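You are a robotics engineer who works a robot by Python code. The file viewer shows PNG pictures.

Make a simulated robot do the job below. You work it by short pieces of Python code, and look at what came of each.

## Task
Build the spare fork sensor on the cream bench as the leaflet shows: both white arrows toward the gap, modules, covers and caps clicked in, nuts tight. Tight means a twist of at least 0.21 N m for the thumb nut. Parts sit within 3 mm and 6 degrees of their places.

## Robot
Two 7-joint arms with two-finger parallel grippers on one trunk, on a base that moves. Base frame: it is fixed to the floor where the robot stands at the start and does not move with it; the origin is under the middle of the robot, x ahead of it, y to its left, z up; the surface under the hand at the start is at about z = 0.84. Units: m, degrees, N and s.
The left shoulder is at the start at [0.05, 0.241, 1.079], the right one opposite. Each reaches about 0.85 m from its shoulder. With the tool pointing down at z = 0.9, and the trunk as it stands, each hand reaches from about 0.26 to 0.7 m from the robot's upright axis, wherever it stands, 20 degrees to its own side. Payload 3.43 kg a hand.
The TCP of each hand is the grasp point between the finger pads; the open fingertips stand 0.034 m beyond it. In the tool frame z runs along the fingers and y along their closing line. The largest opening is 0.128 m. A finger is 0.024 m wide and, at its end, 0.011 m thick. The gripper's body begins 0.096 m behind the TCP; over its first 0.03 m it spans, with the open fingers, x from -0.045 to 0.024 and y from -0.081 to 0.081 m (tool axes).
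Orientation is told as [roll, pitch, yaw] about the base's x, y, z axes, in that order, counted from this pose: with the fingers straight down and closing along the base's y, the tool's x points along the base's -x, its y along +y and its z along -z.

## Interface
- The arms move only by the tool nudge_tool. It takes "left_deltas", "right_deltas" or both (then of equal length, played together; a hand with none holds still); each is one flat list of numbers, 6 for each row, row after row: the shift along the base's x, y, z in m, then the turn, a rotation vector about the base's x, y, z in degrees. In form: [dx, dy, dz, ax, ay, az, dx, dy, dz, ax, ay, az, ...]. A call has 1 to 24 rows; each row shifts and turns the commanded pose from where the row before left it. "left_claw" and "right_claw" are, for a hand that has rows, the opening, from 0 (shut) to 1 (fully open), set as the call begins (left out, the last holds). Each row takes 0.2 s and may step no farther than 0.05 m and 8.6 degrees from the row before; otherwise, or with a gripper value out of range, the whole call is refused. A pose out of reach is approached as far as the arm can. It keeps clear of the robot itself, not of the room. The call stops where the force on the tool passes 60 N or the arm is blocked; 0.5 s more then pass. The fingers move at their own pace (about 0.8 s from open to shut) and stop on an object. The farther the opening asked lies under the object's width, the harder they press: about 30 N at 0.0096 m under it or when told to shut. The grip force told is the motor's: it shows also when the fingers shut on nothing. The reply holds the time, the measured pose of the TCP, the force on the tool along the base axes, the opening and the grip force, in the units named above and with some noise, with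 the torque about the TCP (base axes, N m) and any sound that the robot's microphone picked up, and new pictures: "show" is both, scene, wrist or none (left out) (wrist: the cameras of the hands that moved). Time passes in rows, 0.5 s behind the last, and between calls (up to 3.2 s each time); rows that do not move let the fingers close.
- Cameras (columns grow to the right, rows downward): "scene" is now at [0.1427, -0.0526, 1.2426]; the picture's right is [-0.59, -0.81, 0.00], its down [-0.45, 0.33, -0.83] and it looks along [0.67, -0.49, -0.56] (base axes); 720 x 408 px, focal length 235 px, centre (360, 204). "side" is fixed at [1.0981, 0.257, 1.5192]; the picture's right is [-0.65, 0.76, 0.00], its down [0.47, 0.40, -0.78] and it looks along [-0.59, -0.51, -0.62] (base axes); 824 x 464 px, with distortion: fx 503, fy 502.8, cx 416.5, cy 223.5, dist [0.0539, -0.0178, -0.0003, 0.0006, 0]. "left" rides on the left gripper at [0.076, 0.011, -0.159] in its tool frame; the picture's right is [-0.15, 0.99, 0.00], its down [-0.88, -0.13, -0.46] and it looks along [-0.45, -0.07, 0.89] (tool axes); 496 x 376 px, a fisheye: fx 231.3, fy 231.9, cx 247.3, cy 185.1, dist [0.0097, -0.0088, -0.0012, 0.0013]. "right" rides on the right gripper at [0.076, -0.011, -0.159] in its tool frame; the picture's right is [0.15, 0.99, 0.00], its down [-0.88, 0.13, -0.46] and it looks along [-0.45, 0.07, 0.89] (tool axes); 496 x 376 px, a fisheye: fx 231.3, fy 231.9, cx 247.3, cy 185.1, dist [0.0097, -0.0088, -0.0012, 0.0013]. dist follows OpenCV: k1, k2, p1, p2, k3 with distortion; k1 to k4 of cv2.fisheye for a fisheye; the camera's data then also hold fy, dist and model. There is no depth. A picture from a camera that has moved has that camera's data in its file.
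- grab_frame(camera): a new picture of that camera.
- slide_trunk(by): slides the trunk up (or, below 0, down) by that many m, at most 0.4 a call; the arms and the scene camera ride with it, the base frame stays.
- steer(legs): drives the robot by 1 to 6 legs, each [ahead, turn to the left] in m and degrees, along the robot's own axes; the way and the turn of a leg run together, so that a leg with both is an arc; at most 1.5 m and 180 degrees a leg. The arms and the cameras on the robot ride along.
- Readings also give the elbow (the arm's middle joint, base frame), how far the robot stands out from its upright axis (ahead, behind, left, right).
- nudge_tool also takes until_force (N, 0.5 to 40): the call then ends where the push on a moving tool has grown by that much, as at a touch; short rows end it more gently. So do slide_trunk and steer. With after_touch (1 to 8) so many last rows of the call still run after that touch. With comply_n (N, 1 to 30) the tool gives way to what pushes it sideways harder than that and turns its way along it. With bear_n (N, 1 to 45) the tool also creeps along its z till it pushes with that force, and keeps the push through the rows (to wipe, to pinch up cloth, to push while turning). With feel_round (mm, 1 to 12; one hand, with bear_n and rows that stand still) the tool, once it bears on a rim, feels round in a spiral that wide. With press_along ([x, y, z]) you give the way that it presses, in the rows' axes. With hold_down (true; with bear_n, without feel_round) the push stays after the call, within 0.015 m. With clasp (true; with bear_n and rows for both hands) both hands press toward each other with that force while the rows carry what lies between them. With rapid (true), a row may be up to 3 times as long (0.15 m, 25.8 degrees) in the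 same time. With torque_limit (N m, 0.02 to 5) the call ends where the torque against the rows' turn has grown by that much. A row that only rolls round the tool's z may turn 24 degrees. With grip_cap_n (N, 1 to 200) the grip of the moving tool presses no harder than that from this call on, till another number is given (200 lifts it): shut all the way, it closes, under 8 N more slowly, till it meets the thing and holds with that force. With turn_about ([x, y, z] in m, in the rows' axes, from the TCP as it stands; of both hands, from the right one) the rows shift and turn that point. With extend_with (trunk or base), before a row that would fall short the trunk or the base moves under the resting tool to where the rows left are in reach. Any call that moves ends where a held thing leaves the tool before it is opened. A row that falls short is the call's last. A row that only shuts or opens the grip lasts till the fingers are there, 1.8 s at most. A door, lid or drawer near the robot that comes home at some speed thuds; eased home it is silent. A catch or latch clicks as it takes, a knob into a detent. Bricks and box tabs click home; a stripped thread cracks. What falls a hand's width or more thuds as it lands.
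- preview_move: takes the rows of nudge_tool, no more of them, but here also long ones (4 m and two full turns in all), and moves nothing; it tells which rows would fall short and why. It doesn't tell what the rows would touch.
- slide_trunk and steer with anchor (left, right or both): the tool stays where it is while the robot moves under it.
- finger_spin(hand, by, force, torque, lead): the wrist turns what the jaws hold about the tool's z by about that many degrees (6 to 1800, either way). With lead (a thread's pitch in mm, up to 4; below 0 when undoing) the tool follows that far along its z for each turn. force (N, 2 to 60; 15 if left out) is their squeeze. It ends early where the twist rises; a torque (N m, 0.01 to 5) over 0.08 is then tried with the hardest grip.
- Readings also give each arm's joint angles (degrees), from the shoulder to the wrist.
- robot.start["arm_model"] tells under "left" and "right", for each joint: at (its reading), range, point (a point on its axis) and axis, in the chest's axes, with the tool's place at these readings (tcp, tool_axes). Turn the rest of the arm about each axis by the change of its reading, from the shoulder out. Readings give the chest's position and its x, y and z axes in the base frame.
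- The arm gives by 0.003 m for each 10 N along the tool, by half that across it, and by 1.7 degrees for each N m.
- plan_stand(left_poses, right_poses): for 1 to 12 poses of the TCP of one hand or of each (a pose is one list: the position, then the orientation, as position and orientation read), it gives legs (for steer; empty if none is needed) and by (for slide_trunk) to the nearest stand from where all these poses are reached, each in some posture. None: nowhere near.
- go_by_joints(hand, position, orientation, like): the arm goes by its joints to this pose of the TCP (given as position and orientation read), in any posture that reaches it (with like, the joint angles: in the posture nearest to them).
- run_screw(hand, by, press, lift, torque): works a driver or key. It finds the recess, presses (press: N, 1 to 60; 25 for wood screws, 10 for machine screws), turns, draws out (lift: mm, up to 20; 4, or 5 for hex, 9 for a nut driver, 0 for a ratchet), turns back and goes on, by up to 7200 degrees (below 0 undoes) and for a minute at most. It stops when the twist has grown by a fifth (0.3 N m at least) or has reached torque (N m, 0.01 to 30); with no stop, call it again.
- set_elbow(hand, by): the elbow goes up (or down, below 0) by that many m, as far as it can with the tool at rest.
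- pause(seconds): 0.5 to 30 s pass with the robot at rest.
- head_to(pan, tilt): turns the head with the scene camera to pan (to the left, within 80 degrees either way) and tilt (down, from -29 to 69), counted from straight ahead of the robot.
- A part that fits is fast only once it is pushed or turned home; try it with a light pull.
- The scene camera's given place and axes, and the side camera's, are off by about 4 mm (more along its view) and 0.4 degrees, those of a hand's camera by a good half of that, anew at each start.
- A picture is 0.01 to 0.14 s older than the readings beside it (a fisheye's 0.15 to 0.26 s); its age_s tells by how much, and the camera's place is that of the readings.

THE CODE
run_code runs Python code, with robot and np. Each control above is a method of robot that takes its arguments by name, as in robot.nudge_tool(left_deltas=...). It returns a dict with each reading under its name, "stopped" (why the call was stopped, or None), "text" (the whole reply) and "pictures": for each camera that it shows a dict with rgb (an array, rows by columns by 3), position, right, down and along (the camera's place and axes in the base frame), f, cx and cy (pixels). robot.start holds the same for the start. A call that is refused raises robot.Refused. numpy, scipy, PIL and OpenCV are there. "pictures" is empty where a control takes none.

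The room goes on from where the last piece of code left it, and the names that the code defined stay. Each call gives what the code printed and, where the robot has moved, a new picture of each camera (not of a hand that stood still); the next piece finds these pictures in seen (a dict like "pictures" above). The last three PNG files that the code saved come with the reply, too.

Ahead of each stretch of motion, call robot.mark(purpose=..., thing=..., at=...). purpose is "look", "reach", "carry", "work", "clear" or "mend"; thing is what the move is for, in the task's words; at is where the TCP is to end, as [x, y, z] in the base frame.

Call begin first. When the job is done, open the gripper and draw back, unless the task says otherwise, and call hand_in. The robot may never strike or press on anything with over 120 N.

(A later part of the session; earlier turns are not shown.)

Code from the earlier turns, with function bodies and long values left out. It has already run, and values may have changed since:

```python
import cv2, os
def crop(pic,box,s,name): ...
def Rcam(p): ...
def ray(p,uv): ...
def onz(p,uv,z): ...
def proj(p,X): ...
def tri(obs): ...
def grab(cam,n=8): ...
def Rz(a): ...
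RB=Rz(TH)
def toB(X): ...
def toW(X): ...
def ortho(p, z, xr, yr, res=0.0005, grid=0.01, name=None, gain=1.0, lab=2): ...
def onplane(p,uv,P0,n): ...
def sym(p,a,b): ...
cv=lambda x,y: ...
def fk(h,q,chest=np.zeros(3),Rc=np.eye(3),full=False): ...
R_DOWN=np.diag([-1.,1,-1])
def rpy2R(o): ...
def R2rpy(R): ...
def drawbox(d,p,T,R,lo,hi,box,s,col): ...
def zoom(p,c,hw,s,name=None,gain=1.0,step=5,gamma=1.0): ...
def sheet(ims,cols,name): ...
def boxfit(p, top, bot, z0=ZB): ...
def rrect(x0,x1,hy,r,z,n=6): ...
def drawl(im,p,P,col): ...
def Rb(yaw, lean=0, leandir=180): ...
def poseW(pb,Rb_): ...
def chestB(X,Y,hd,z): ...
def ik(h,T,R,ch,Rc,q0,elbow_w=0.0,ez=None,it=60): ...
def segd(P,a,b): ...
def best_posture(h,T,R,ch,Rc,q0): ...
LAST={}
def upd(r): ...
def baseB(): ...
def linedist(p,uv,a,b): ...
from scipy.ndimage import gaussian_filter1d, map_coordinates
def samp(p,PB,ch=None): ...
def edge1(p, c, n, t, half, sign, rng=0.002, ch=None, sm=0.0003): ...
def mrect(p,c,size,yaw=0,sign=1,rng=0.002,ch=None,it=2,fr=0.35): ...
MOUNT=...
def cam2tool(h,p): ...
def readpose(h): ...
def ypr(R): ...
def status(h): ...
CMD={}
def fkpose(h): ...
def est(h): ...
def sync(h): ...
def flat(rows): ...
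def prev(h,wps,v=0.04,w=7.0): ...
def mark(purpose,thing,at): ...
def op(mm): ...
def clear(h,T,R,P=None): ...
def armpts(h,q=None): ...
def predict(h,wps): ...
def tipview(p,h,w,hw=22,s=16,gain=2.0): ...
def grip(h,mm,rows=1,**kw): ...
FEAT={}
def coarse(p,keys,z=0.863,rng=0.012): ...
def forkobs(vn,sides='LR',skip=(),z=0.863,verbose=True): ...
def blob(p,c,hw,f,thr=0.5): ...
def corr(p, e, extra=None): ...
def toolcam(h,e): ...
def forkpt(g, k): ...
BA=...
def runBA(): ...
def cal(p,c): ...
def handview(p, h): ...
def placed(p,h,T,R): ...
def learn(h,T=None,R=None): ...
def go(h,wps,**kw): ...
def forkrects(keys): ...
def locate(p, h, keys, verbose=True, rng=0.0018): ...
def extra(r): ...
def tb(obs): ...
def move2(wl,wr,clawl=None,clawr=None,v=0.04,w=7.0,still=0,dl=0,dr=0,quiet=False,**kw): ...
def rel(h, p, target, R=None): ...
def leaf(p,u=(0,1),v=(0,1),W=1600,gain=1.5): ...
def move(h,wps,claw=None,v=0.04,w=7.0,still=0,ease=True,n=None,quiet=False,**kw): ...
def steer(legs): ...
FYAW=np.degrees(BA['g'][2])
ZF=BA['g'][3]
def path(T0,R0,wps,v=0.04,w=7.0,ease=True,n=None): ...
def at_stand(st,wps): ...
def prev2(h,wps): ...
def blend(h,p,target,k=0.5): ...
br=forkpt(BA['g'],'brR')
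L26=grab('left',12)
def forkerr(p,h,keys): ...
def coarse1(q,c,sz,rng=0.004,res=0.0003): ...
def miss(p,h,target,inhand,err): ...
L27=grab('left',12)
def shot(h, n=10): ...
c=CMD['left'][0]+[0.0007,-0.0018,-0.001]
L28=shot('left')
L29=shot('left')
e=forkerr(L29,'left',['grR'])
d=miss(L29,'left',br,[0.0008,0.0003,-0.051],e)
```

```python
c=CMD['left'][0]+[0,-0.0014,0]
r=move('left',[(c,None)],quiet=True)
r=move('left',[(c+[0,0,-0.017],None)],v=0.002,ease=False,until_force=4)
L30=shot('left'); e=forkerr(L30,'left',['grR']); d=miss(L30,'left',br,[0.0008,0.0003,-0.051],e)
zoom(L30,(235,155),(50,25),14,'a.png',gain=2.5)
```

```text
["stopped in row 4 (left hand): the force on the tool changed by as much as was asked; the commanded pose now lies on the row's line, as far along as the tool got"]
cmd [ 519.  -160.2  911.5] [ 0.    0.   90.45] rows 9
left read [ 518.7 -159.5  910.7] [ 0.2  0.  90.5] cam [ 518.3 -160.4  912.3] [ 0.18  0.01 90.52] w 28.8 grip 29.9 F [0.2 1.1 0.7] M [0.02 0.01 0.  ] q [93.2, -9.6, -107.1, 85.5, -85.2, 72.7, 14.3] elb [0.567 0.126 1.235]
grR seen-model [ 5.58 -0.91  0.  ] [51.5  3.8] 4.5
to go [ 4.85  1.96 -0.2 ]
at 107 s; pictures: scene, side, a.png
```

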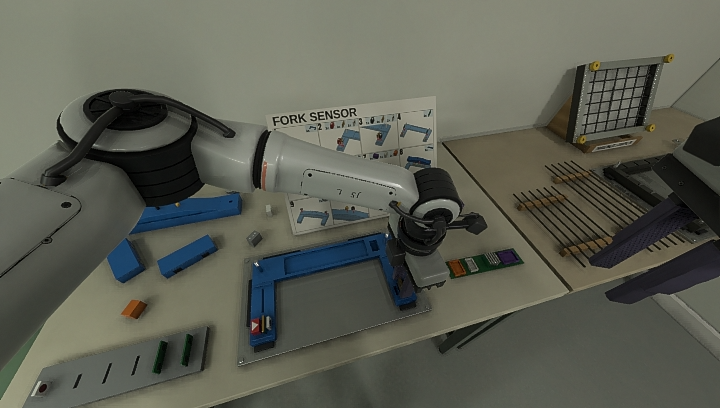

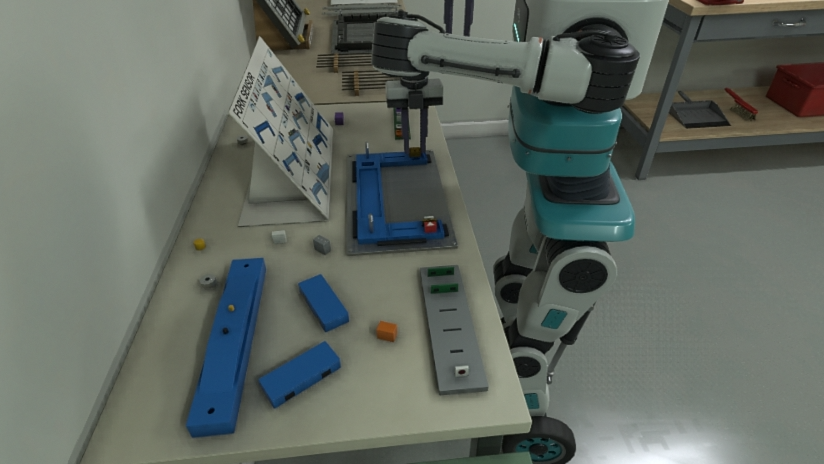

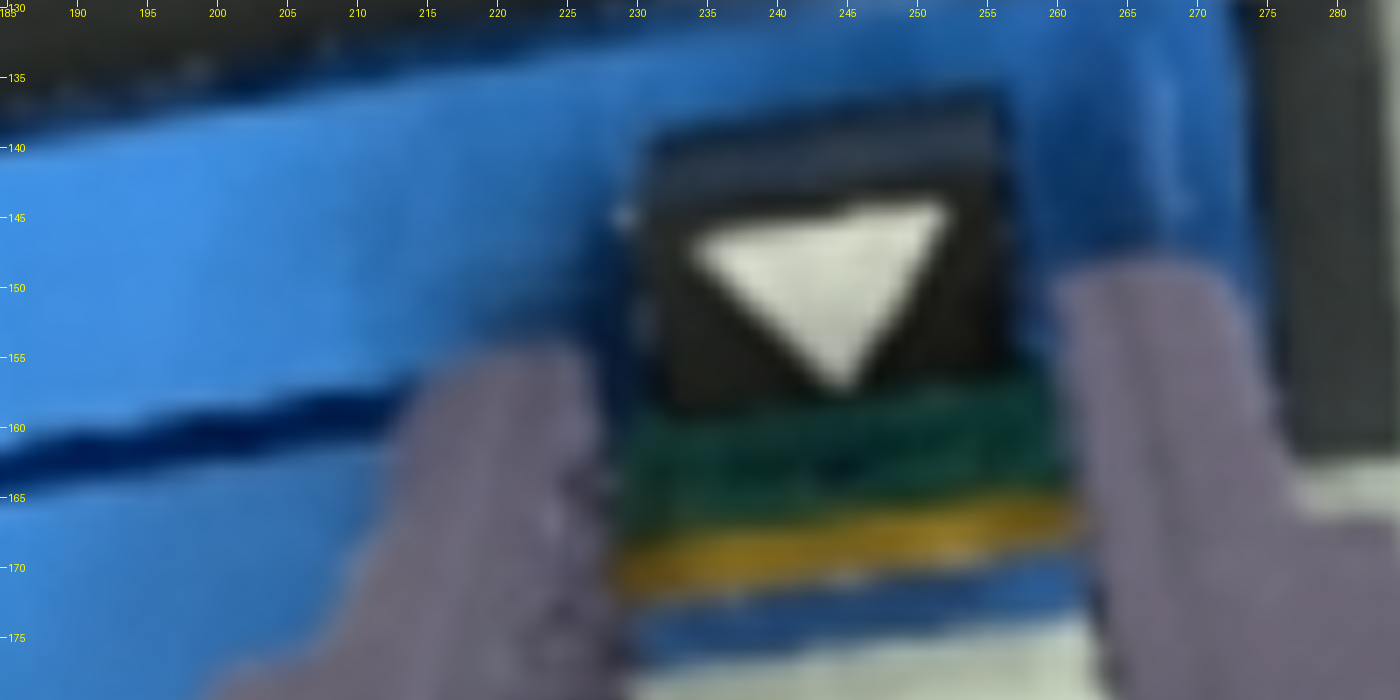

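```python
mark('mend','brass plate',br+[0,0,0.041])
c=CMD['left'][0]+[-0.0006,0.0021,0.0015]
r=move('left',[(c,None)],still=3)
def slot_err(p,h,side):
    # the green slot by its sides and its far end only
    q=cal(p,h); c=forkpt(BA['g'],'gr'+side); ex=Rz(np.radians(FYAW))@[1.,0,0]; ey=Rz(np.radians(FYAW))@[0,1.,0]; ch=[0,.3,.7]
    s=np.arange(-0.006,0.006,0.0001); G=samp(q,c+ex*0.01+s[:,None,None]*ey+np.linspace(-.01,.01,15)[None,:,None]*ex,ch).mean(1); dy=s[gaussian_filter1d(G,8).argmin()]
    a=edge1(q,c+ex*0.01+ey*(dy+.0019),ey,ex,0.011,1,0.0015,ch)[0]; b=edge1(q,c+ex*0.01+ey*(dy-.0019),-ey,ex,0.011,1,0.0015,ch)[0]; dy+=(a-b)/2
    dx=edge1(q,c+ex*0.0254+ey*dy,ex,ey,0.001,1,0.003,ch)[0]
    print('slot seen-model',round(dx*1e3,2),round(dy*1e3,2)); return ex*dx+ey*dy
for p in(L29,L30): d=miss(p,'left',br,[0.0008,0.0003,-0.051],slot_err(p,'left','R'))
L31=shot('left'); d=miss(L31,'left',br,[0.0008,0.0003,-0.051],slot_err(L31,'left','R'))
zoom(L31,(235,155),(50,25),14,'a.png',gain=2.5)
```

```text
cmd [ 518.4 -158.1  913. ] [ 0.    0.   90.45] rows 4
left read [ 518.1 -158.   912.5] [ 0.3  0.  90.5] cam [ 519.1 -157.9  912.9] [ 0.19  0.05 90.67] w 28.8 grip 29.6 F [-0.3  0.8 -0.6] M [ 0.03  0.01 -0.03] q [93.3, -9.3, -106.9, 85.8, -85.1, 72.7, 14.3] elb [0.568 0.127 1.236]
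slot seen-model -0.21 -0.83
to go [-0.3  -1.66 -1.9 ]
slot seen-model -0.19 -0.95
to go [-0.91  1.92 -0.2 ]
slot seen-model -0.7 -0.08
to go [-1.45  0.8  -1.42]
at 108 s; pictures: scene, side, a.png
```

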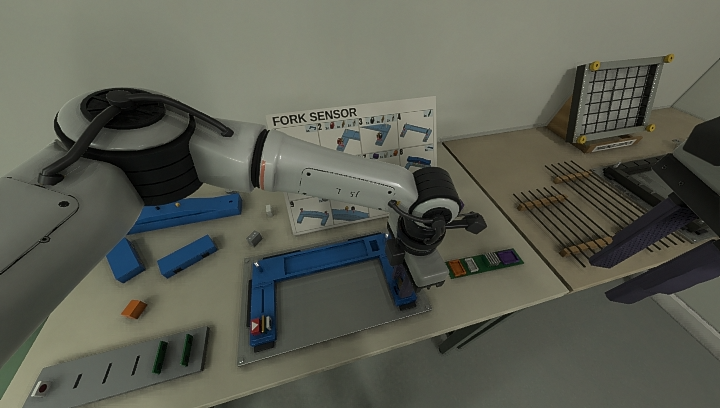

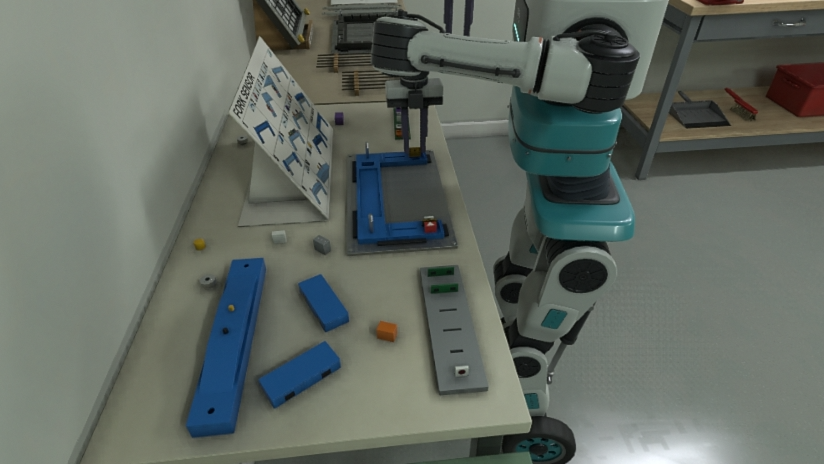

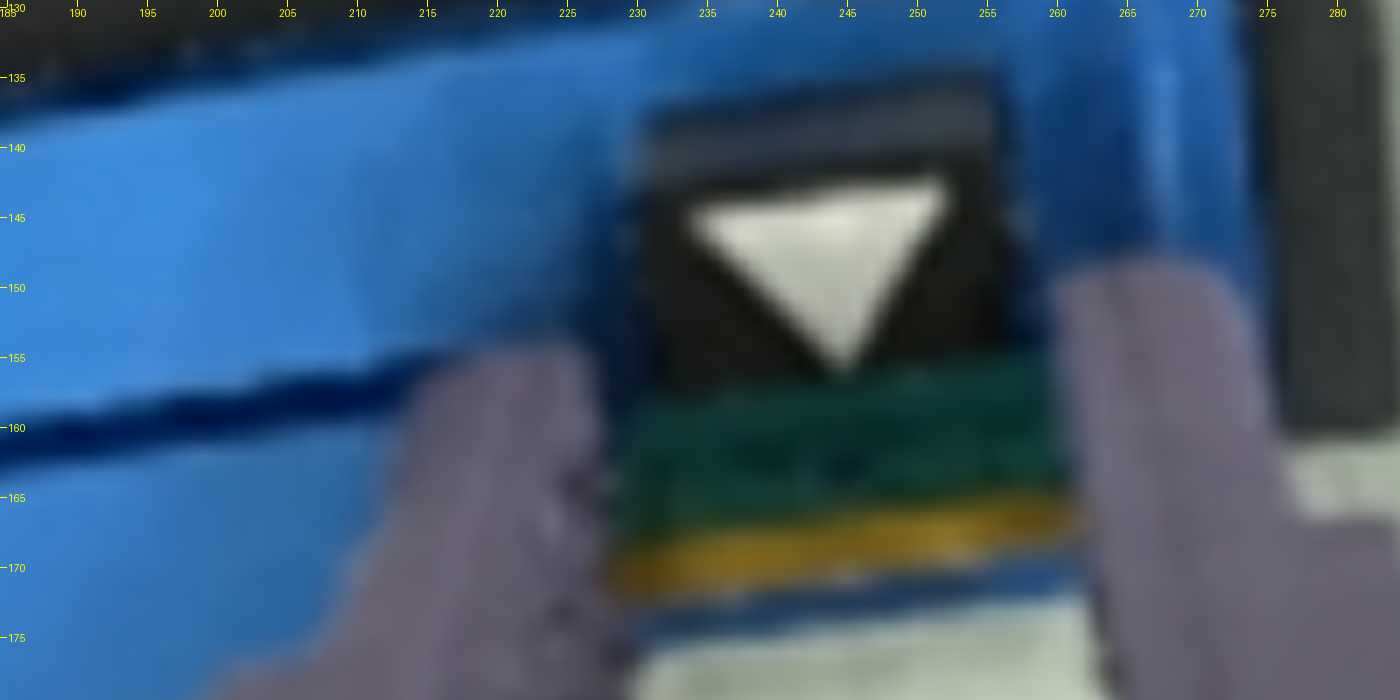

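```python
c=CMD['left'][0]+[-0.0012,0.001,0]
r=move('left',[(c,None)],still=2)
L32=shot('left'); d=miss(L32,'left',br,[0.0008,0.0003,-0.051],slot_err(L32,'left','R'))
if np.abs(d[:2]).max()<0.0009:
    mark('work','brass plate',br+[0,0,0.041])
    r=move('left',[(c+[0,0,-0.017],None)],v=0.002,ease=False,until_force=4)
```

```text
cmd [ 517.2 -157.1  913. ] [ 0.    0.   90.45] rows 3
left read [ 516.5 -158.4  911.8] [ 0.3  0.  90.5] cam [ 516.4 -157.4  913.4] [ 0.17  0.01 90.61] w 28.8 grip 29.9 F [-0.  -0.8 -0.3] M [-0.01  0.01  0.  ] q [93.4, -9.3, -107.0, 86.3, -85.2, 72.7, 14.7] elb [0.569 0.125 1.237]
slot seen-model -0.56 -0.52
to go [ 0.81  0.3  -1.3 ]
["stopped in row 9 (left hand): the force on the tool changed by as much as was asked; the commanded pose now lies on the row's line, as far along as the tool got"]
cmd [ 517.2 -157.1  901.6] [ 0.    0.   90.45] rows 9
left read [ 515.5 -157.5  901.4] [ 0.2  0.  90.5] cam [ 515.4 -157.1  901.7] [ 0.22  0.1  90.62] w 28.8 grip 29.8 F [-0.9 -0.   0.8] M [-0.01  0.01  0.02] q [92.2, -9.6, -108.0, 85.8, -86.2, 71.7, 14.8] elb [0.566 0.127 1.226]
at 111 s; pictures: scene, left, side
```

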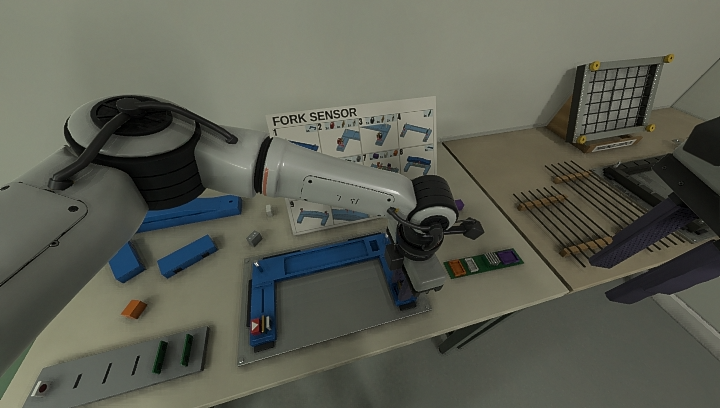

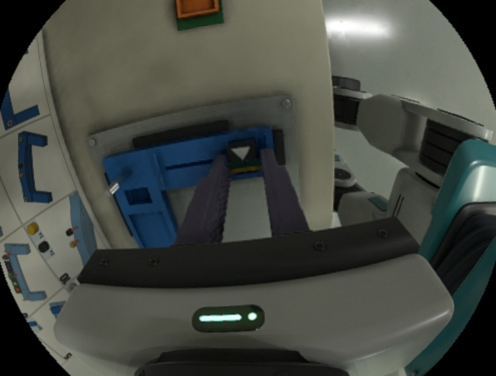

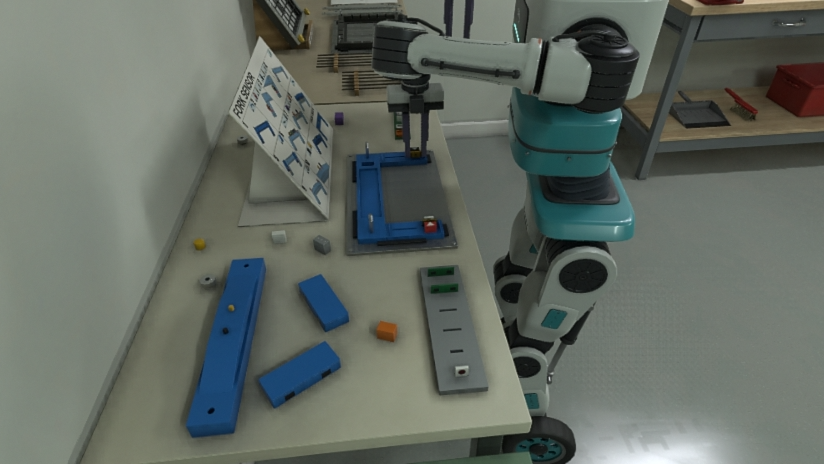

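```python
mark('clear','brass plate',br+[0,0,0.09])
c=CMD['left'][0].copy()
r=move('left',[(c+[0,0,-0.0003],None)],claw=op(37),still=2,quiet=True)
mark('reach','lens',[0.507,0.491,0.8935])
r=move('left',[(c+[0,0,0.03],None),(c+[0,0.04,0.055],None),([0.52,0.2,0.965],None),([0.508,0.45,0.95],None),([0.5068,0.491,0.922],Rb(90+FYAW))],v=0.048,still=2)
L33=shot('left'); ortho(cal(L33,'left'),0.8685,(0.48,0.54),(0.45,0.52),0.00008,0.005,'a.png',1.3,2)
```

```text
cmd [506.8 491.  922. ] [ 0.    0.   90.45] rows 18
left read [505.5 491.8 922.8] [ 0.2  0.2 90.4] cam [504.9 491.1 924.3] [ 0.21  0.18 90.49] w 37.1 grip 0.0 F [-0.5  0.2 -0.2] M [ 0.01 -0.01  0.02] q [110.2, 118.6, -114.8, 120.1, -101.5, 88.9, -76.0] elb [0.21  0.543 1.168]
at 116 s; pictures: scene, left, side, a.png
```

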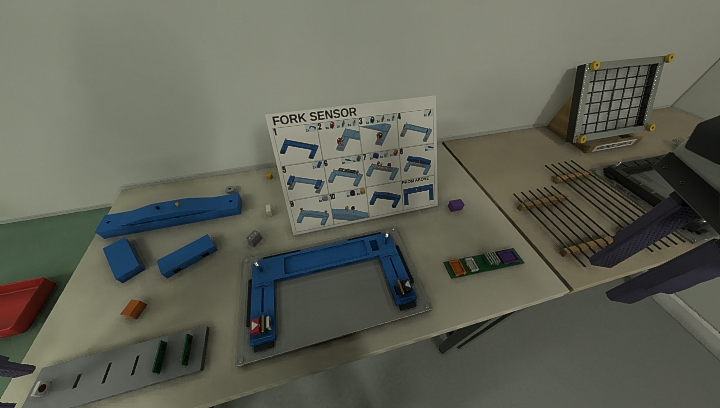

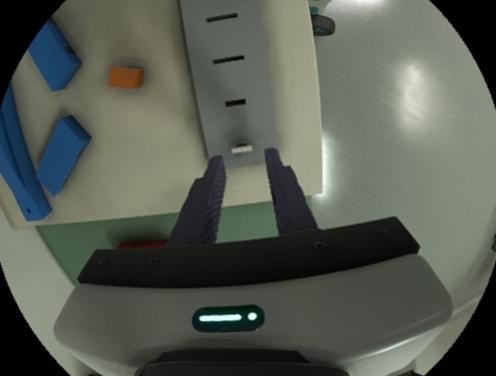

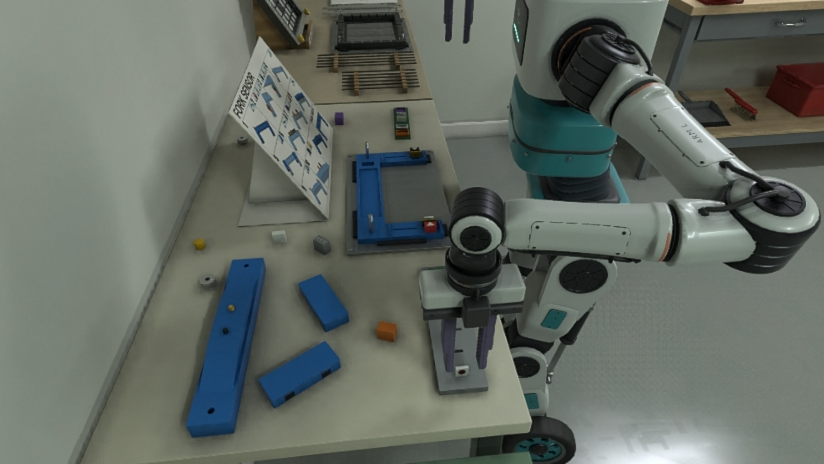

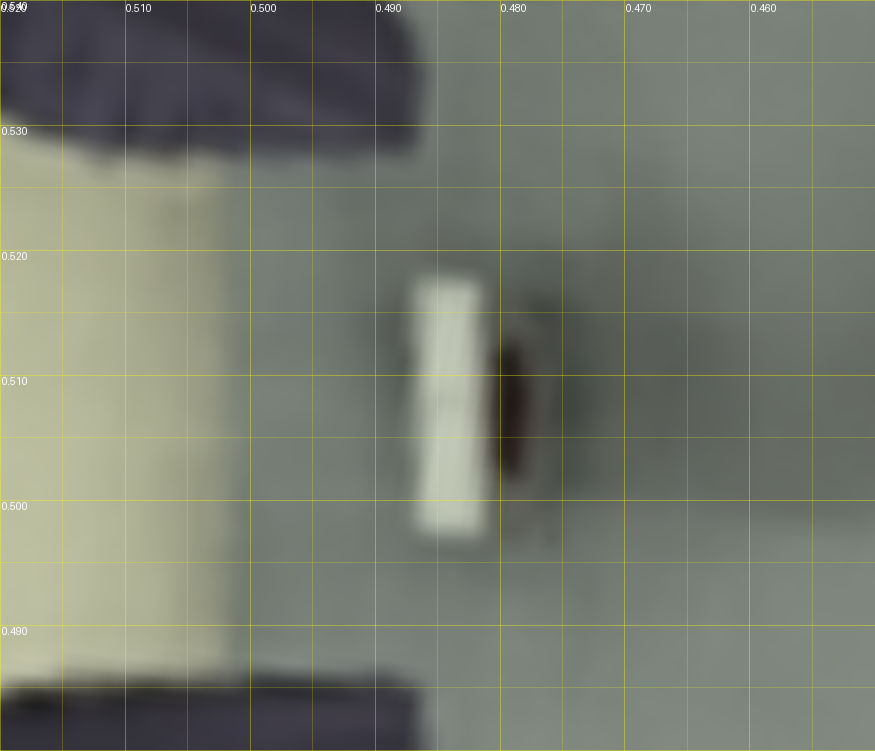

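```python
c=blend('left',L33,[0.5078,0.4842+0.0075,0.8935],0.3)
r=move('left',[(c+[0,0,0.014],None),(c,None)],v=0.015,still=1,claw=op(31))
L34=shot('left')
sheet([ortho(handview(L34,'left'),z,(-0.02,0.02),(-0.03,0.03),0.00008,0.005,None,1.8,1) for z in(-0.025,)],1,'a.png')
```

```text
cmd [508.3 491.6 893. ] [ 0.    0.   90.45] rows 4
left read [506.7 492.  893. ] [ 0.1  0.3 90.6] cam [506.7 493.  892.1] [ 0.18  0.22 90.52] w 31.1 grip 0.2 F [-0.5  0.6  0. ] M [-0.01 -0.02 -0.01] q [108.5, 117.2, -119.8, 118.1, -103.5, 82.6, -75.7] elb [0.216 0.545 1.174]
at 117 s; pictures: scene, left, side, a.png
```

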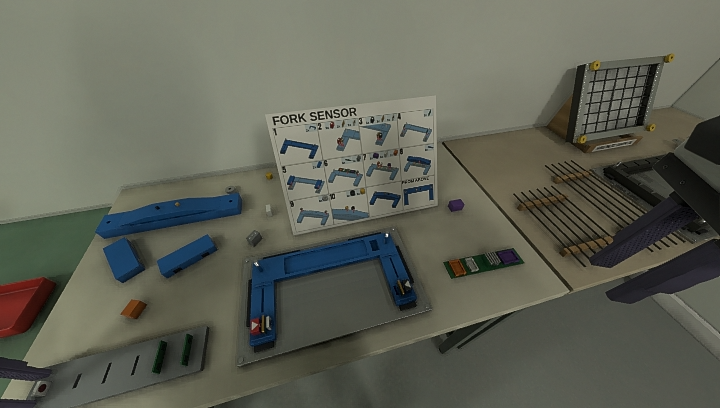

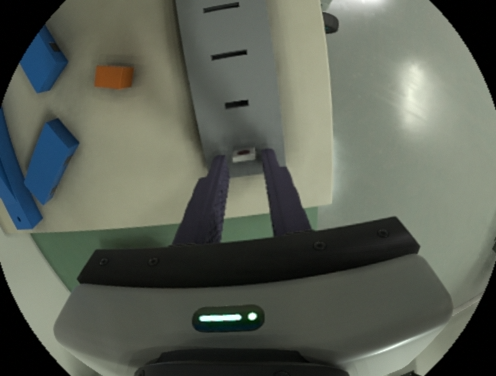

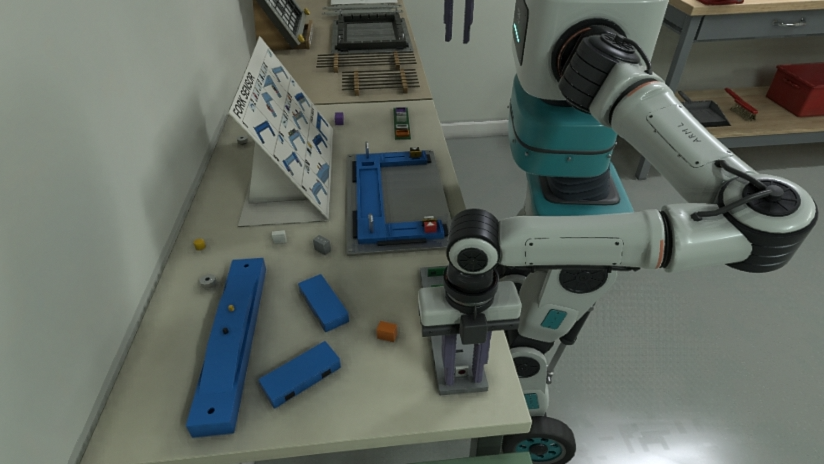

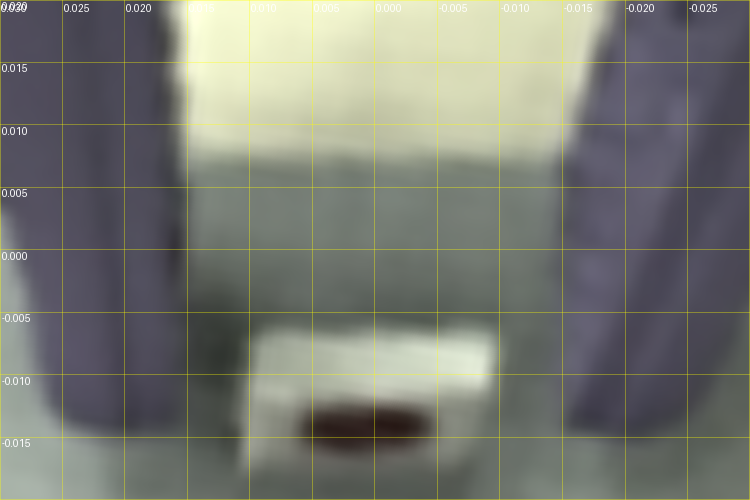

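```python
c=CMD['left'][0]+[-0.0005,-0.001,0]
r=move('left',[(c,None)],claw=op(25),quiet=True)
r=grip('left',0)
le=forkpt(BA['g'],'leR'); mark('carry','lens',le+[0,0.0075,0.042])
r=move('left',[(c+[0,0,0.015],None)],v=0.008,ease=False,quiet=True); print(r['stopped'],toB(LAST['left_wrist_force']))
r=move('left',[(c+[0,-0.002,0.04],None),([0.52,0.33,0.97],None),([0.525,0.0,0.975],None),(le+[0,0.022,0.095],None),(le+[0,0.0075,0.078],None)],v=0.048,still=2)
L35=shot('left')
sheet([ortho(handview(L35,'left'),z,(-0.03,0.02),(-0.03,0.03),0.00008,0.005,None,1.8,1) for z in(-0.0245,-0.0505)],2,'a.png')
e=slot_err(L35,'left','R')
```

```text
left read [507.2 492.8 892.7] [ 0.1  0.3 90.6] cam [506.5 491.1 893. ] [ 0.09  0.07 90.57] w 19.2 grip 30.1 F [-0.2 -0.3  0.4] M [0.   0.   0.01] q [108.4, 117.2, -119.8, 118.3, -103.5, 82.6, -75.5] elb [0.216 0.545 1.174]
None [-0.2034  0.3586  0.6   ]
cmd [ 517.2 -140.7  938.3] [ 0.    0.   90.45] rows 20
left read [ 515.4 -141.1  937.4] [ 0.2  0.2 90.5] cam [ 515.5 -140.7  937.8] [ 0.15  0.17 90.61] w 19.2 grip 29.8 F [ 0.1 -0.1 -0.4] M [0.02 0.01 0.  ] q [96.3, -5.8, -105.2, 91.5, -83.9, 73.9, 16.0] elb [0.575 0.141 1.252]
slot seen-model 0.12 0.49
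at 123 s; pictures: scene, left, side, a.png
```

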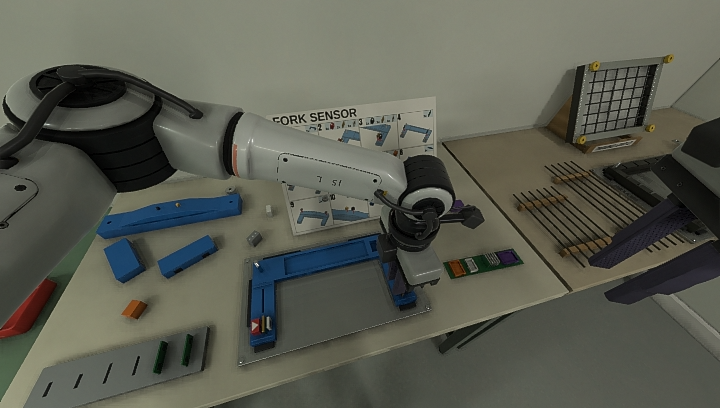

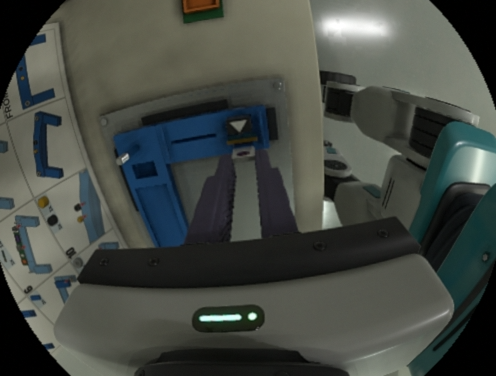

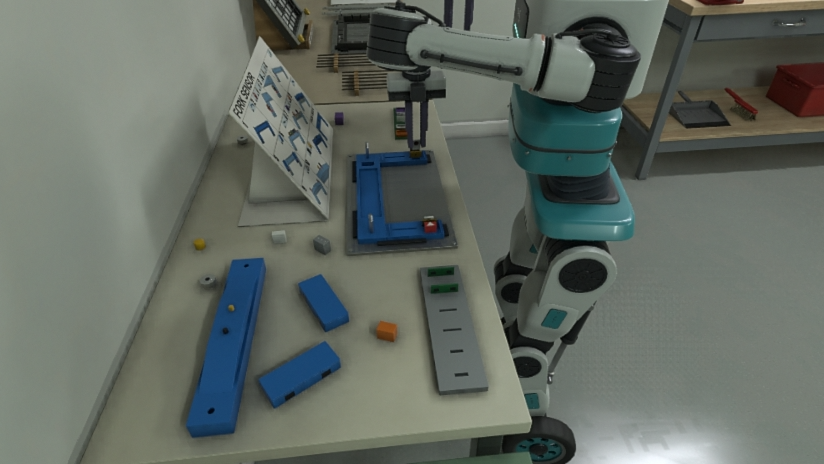

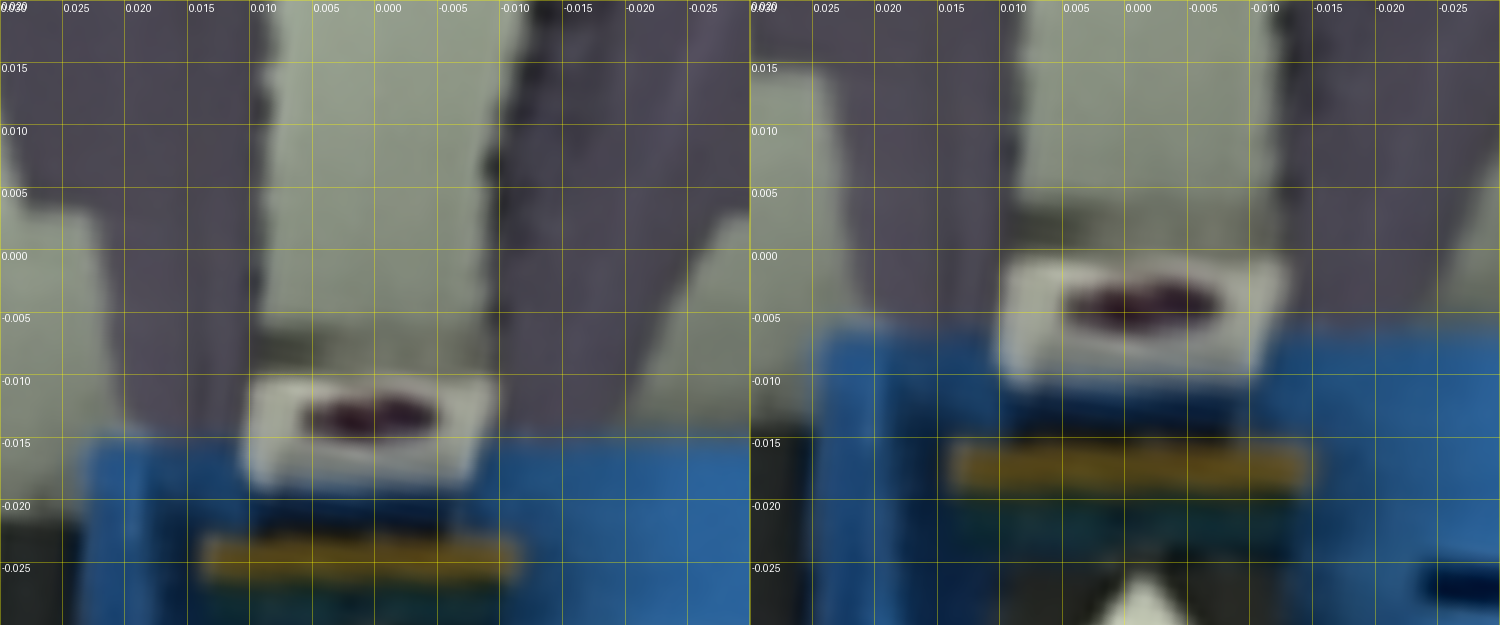

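```python
ih=[-0.0086,0.0003,-0.0506]
d=miss(L35,'left',le,ih,e)
c=np.array([0.5182,-0.1393,0.9138])
r=move('left',[(c+[0,0,0.010],None),(c,None)],v=0.012,still=3)
L36=shot('left'); d=miss(L36,'left',le,ih,slot_err(L36,'left','R'))
zoom(L36,(235,150),(50,25),14,'a.png',gain=2.5)
```

```text
to go [  2.3    2.   -26.77]
cmd [ 518.2 -139.3  913.8] [ 0.    0.   90.45] rows 7
left read [ 516.6 -138.8  914. ] [ 0.2  0.2 90.5] cam [ 516.5 -139.7  914.2] [ 0.21  0.15 90.58] w 19.2 grip 30.1 F [0.2 0.4 0.2] M [ 0.01 -0.   -0.01] q [94.3, -6.3, -108.1, 90.7, -85.7, 71.3, 15.9] elb [0.574 0.143 1.243]
slot seen-model -0.49 -0.17
to go [ 0.57 -0.32 -3.23]
at 125 s; pictures: scene, left, side, a.png
```

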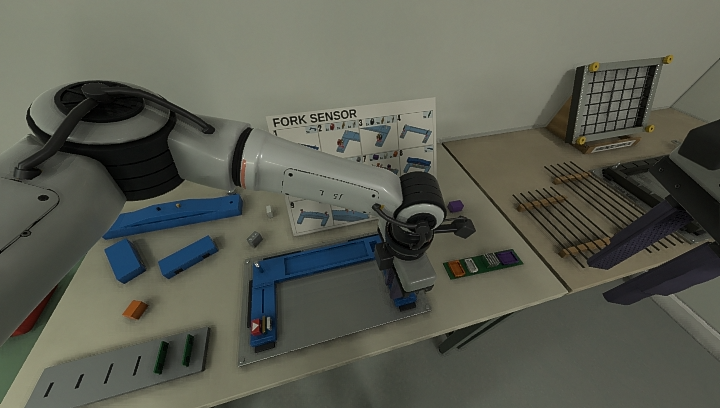

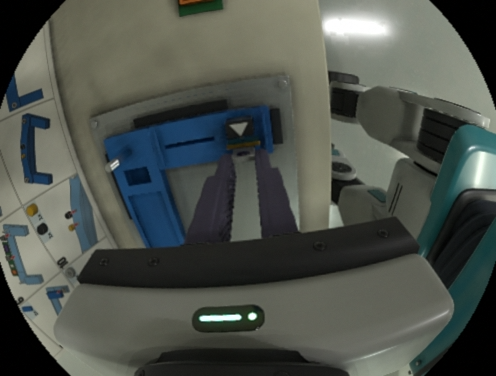

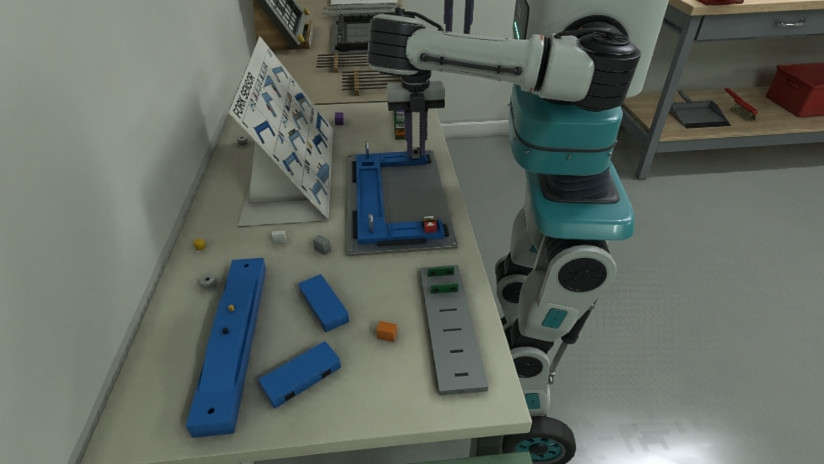

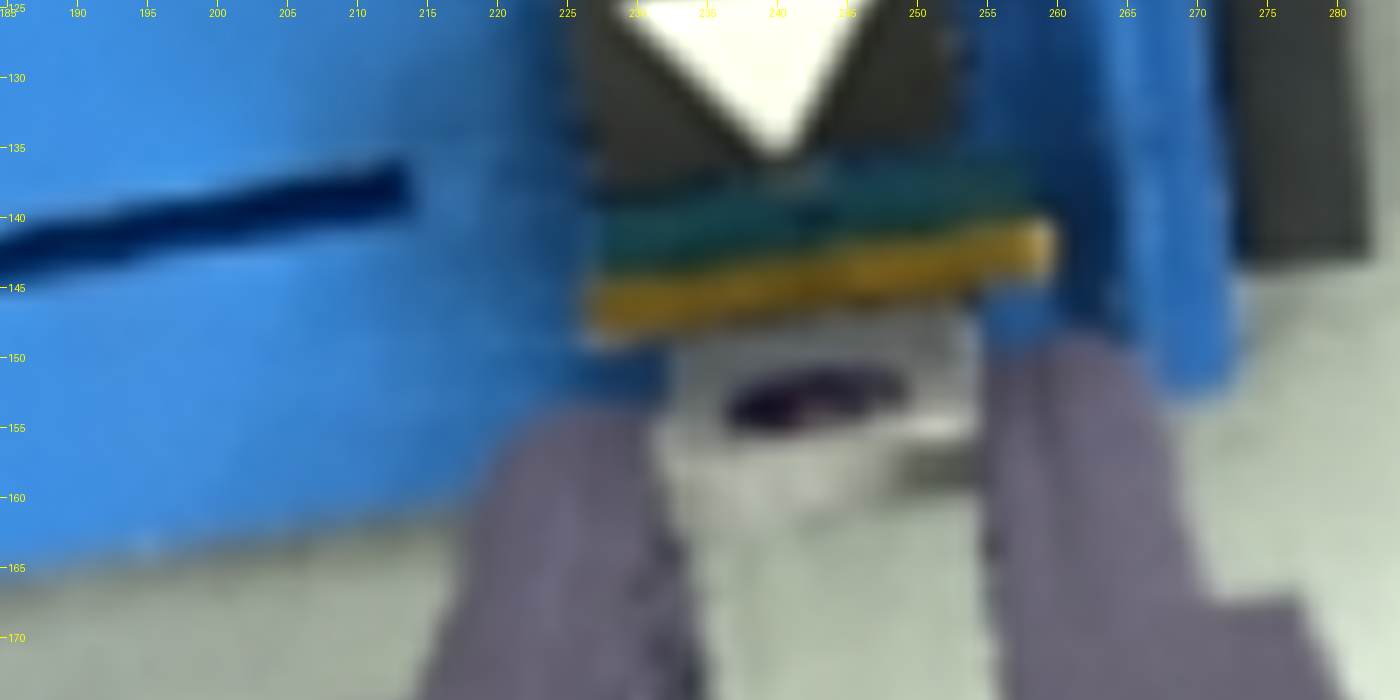

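```python
mark('work','lens',le+[0,0.0086,0.041])
c=CMD['left'][0]+[0.0002,-0.0002,0]
r=move('left',[(c+[0,0,-0.018],None)],v=0.002,ease=False,until_force=4)
L37=shot('left'); d=miss(L37,'left',le,ih,slot_err(L37,'left','R'))
```

```text
["stopped in row 4 (left hand): the force on the tool changed by as much as was asked; the commanded pose now lies on the row's line, as far along as the tool got"]
cmd [ 518.2 -139.3  911.1] [ 0.    0.   90.45] rows 10
left read [ 517.3 -137.6  910.6] [ 0.1  0.3 90.6] cam [ 515.7 -138.1  911.6] [ 0.22  0.11 90.7 ] w 19.2 grip 30.3 F [0.2 0.6 1.1] M [0.02 0.01 0.  ] q [94.0, -6.2, -108.3, 90.7, -85.9, 71.1, 15.9] elb [0.574 0.142 1.242]
slot seen-model -1.52 0.4
to go [-0.45 -1.15 -0.26]
at 126 s; pictures: scene, side
```

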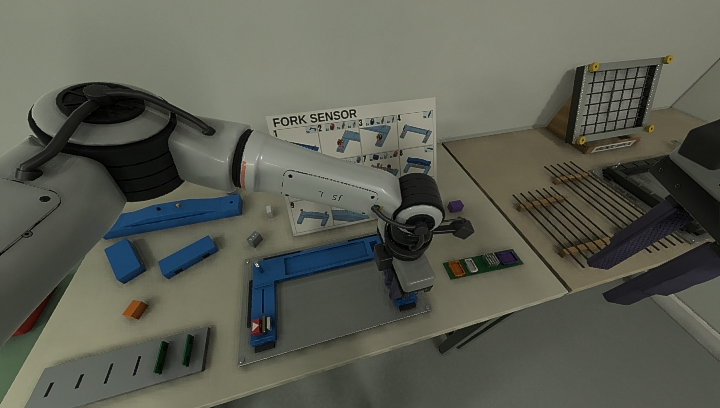

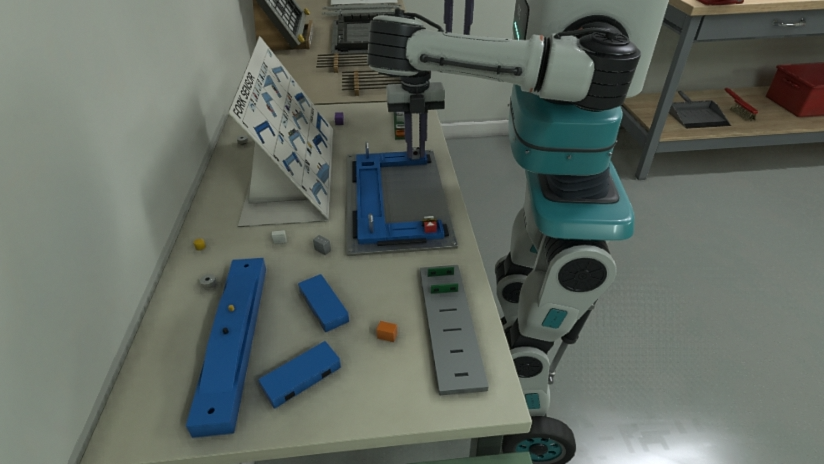

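```python
mark('mend','lens',le+[0,0.0086,0.041])
c=CMD['left'][0]+[-0.0002,-0.0012,0.0002]
r=move('left',[(c,None)],quiet=True)
r=move('left',[(c+[0,0,-0.015],None)],v=0.002,ease=False,until_force=5)
L38=shot('left'); d=miss(L38,'left',le,ih,slot_err(L38,'left','R'))
```

```text
["stopped in row 8 (left hand): the force on the tool changed by as much as was asked; the commanded pose now lies on the row's line, as far along as the tool got"]
cmd [ 518.  -140.5  901.1] [ 0.    0.   90.45] rows 8
left read [ 516.4 -140.1  901.8] [ 0.2  0.3 90.6] cam [ 515.7 -139.2  900.5] [ 0.15  0.15 90.58] w 19.2 grip 30.3 F [0.1 0.6 0.5] M [0.01 0.01 0.02] q [92.9, -6.7, -109.2, 89.9, -86.8, 70.3, 15.9] elb [0.571 0.137 1.237]
slot seen-model -1.39 -0.03
to go [0.14 0.26 9.71]
at 128 s; pictures: scene, left, side
```

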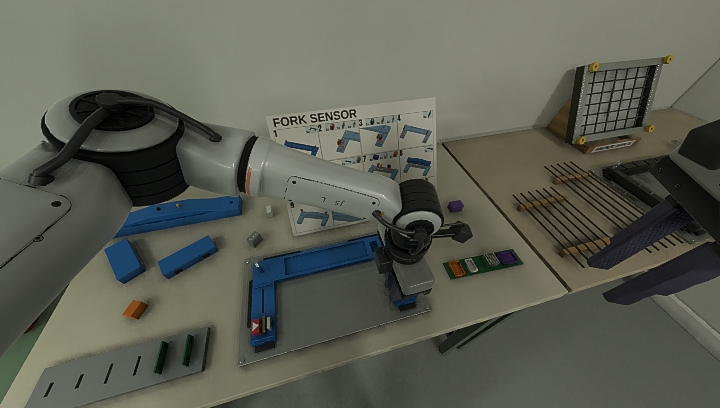

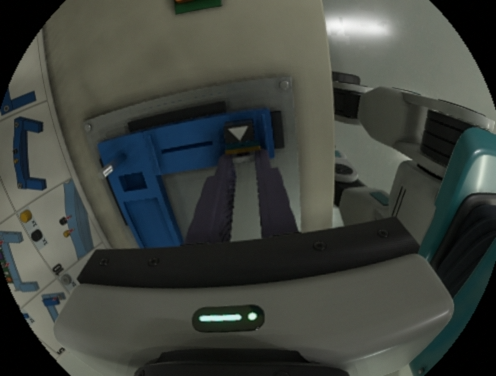

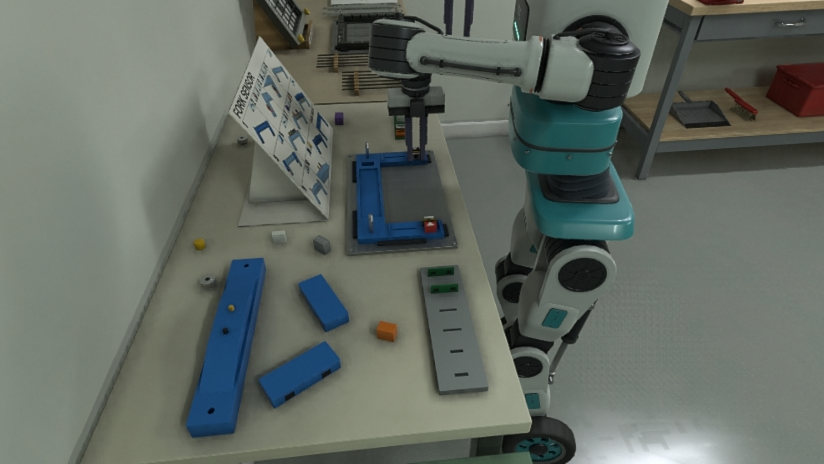

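```python
mark('clear','lens',le+[0,0.0086,0.09])
c=CMD['left'][0].copy()
r=move('left',[(c+[0,0,-0.0003],None)],claw=op(28),still=2,quiet=True)
mark('reach','green board',[0.509,0.264,0.8925])
r=move('left',[(c+[0,0,0.03],None),(c+[0.01,0.04,0.06],Rb(82)),([0.53,0.12,0.97],Rb(30)),([0.511,0.25,0.945],Rb(3)),([0.5092,0.264,0.922],Rb(FYAW))],v=0.048,w=8,still=2,claw=op(22))
L39=shot('left'); ortho(cal(L39,'left'),0.8682,(0.47,0.55),(0.24,0.33),0.00008,0.005,'a.png',1.8,2)
C8=grab('scene',8); sheet([zoom(C8,(405,287),16,18,gain=1.8),zoom(C8,(261,325),16,18,gain=1.8)],2,'b.png')
```

```text
cmd [509.2 264.  922. ] [0.   0.   0.45] rows 16
left read [506.8 265.3 922. ] [0.2 0.2 0.3] cam [506.  265.6 921.8] [0.2  0.3  0.38] w 21.9 grip 0.1 F [ 0.6  0.4 -0.2] M [-0.01 -0.01  0.  ] q [101.0, 81.5, -120.5, 141.7, -104.5, 76.9, -108.4] elb [0.395 0.533 1.231]
at 133 s; pictures: scene, left, side, a.png, b.png
```

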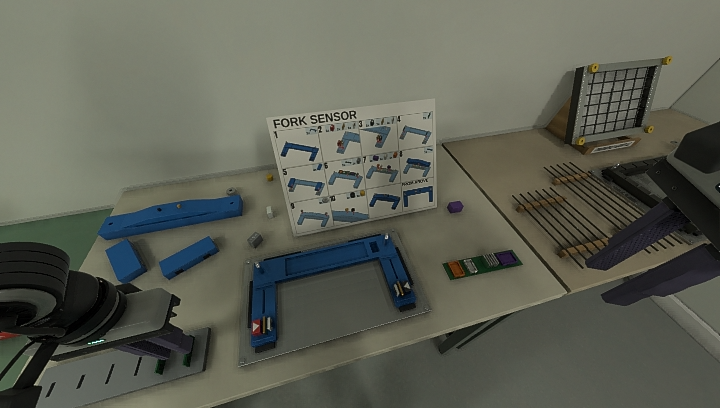

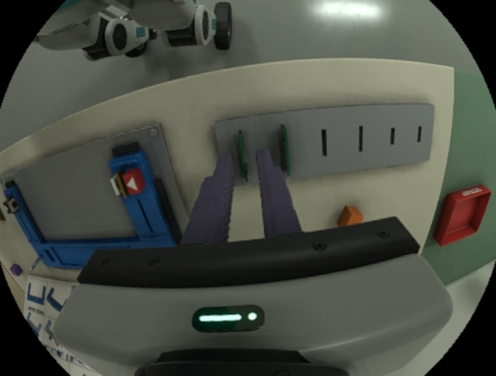

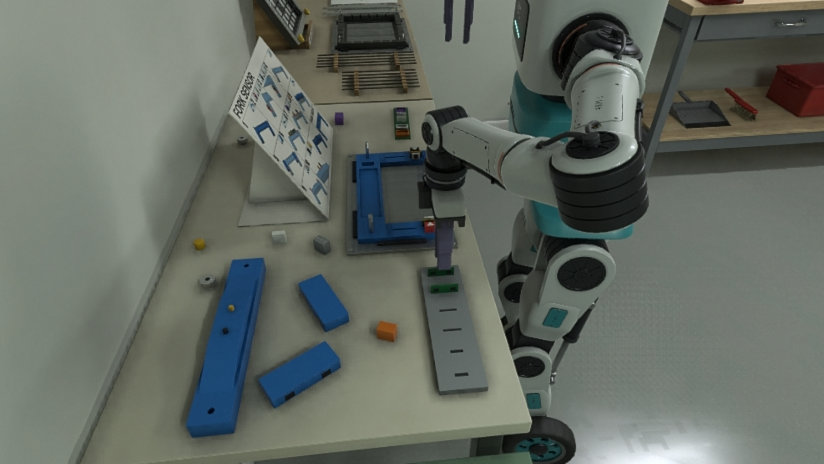

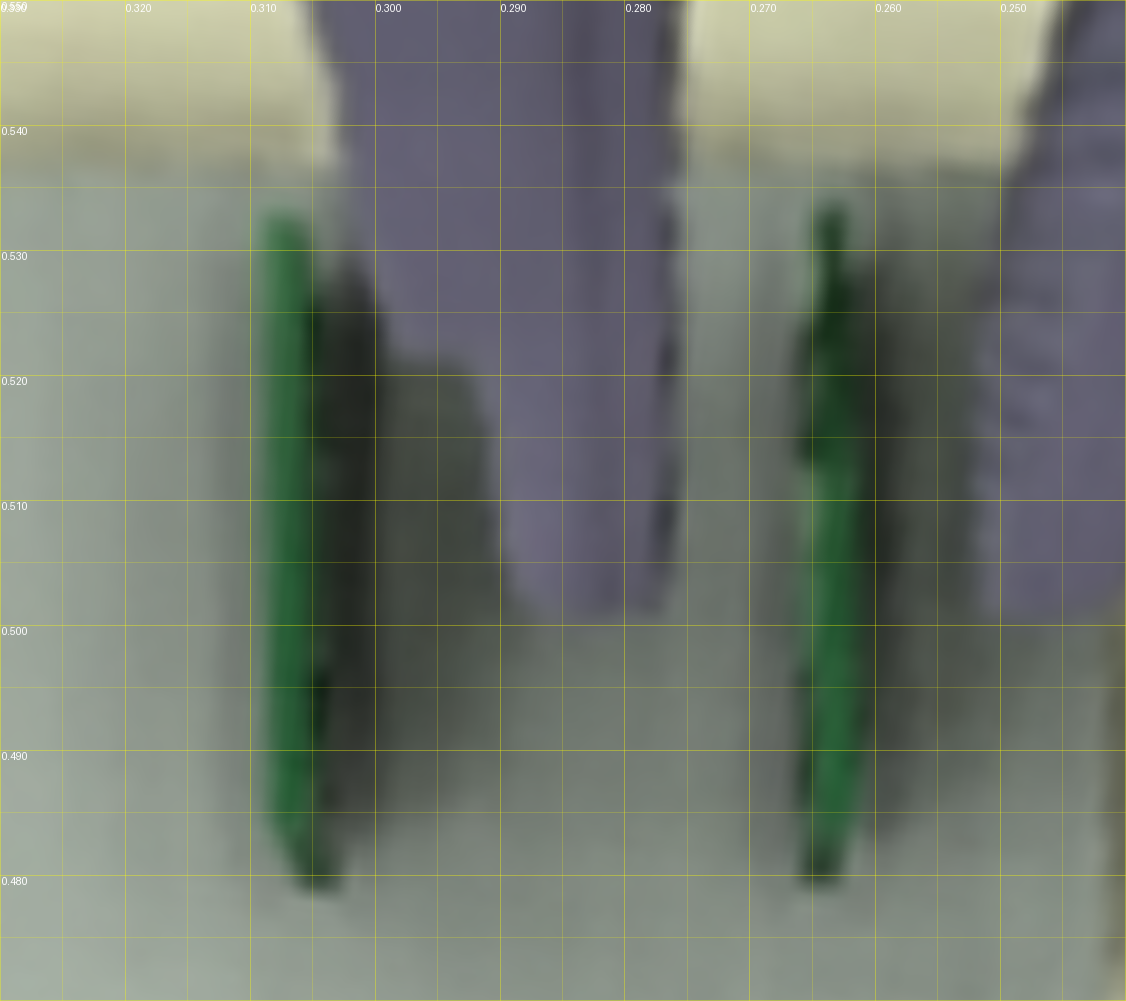

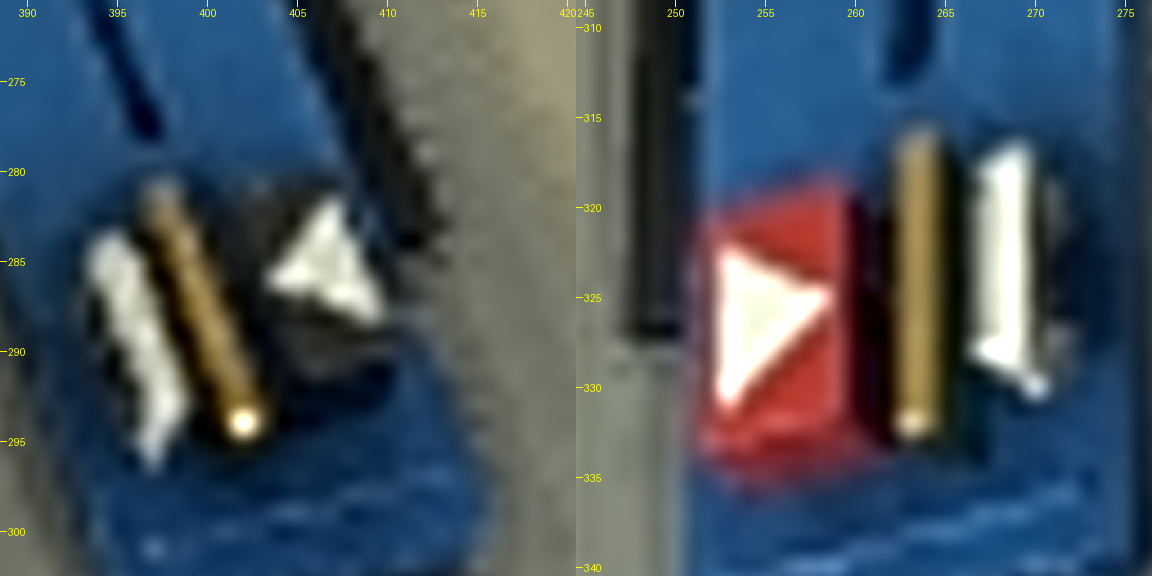

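```python
c=blend('left',L39,[0.5087,0.2633,0.8925],0.4)
r=move('left',[(c+[0,0,0.014],None),(c,None)],v=0.015,still=1,claw=op(14))
L40=shot('left')
sheet([ortho(handview(L40,'left'),z,(-0.035,0.035),(-0.02,0.02),0.00008,0.005,None,2.2,1) for z in(-0.0243,)],1,'a.png')
```

```text
cmd [509.8 262.7 892.5] [0.   0.   0.45] rows 4
left read [508.3 263.1 892.1] [0.3 0.2 0.4] cam [507.8 262.1 892. ] [0.24 0.21 0.55] w 13.8 grip 0.1 F [-0.2 -0.1 -0.3] M [ 0.03 -0.03  0.03] q [97.3, 78.9, -122.4, 139.9, -108.8, 73.2, -106.5] elb [0.41  0.528 1.221]
at 134 s; pictures: scene, left, side, a.png
```

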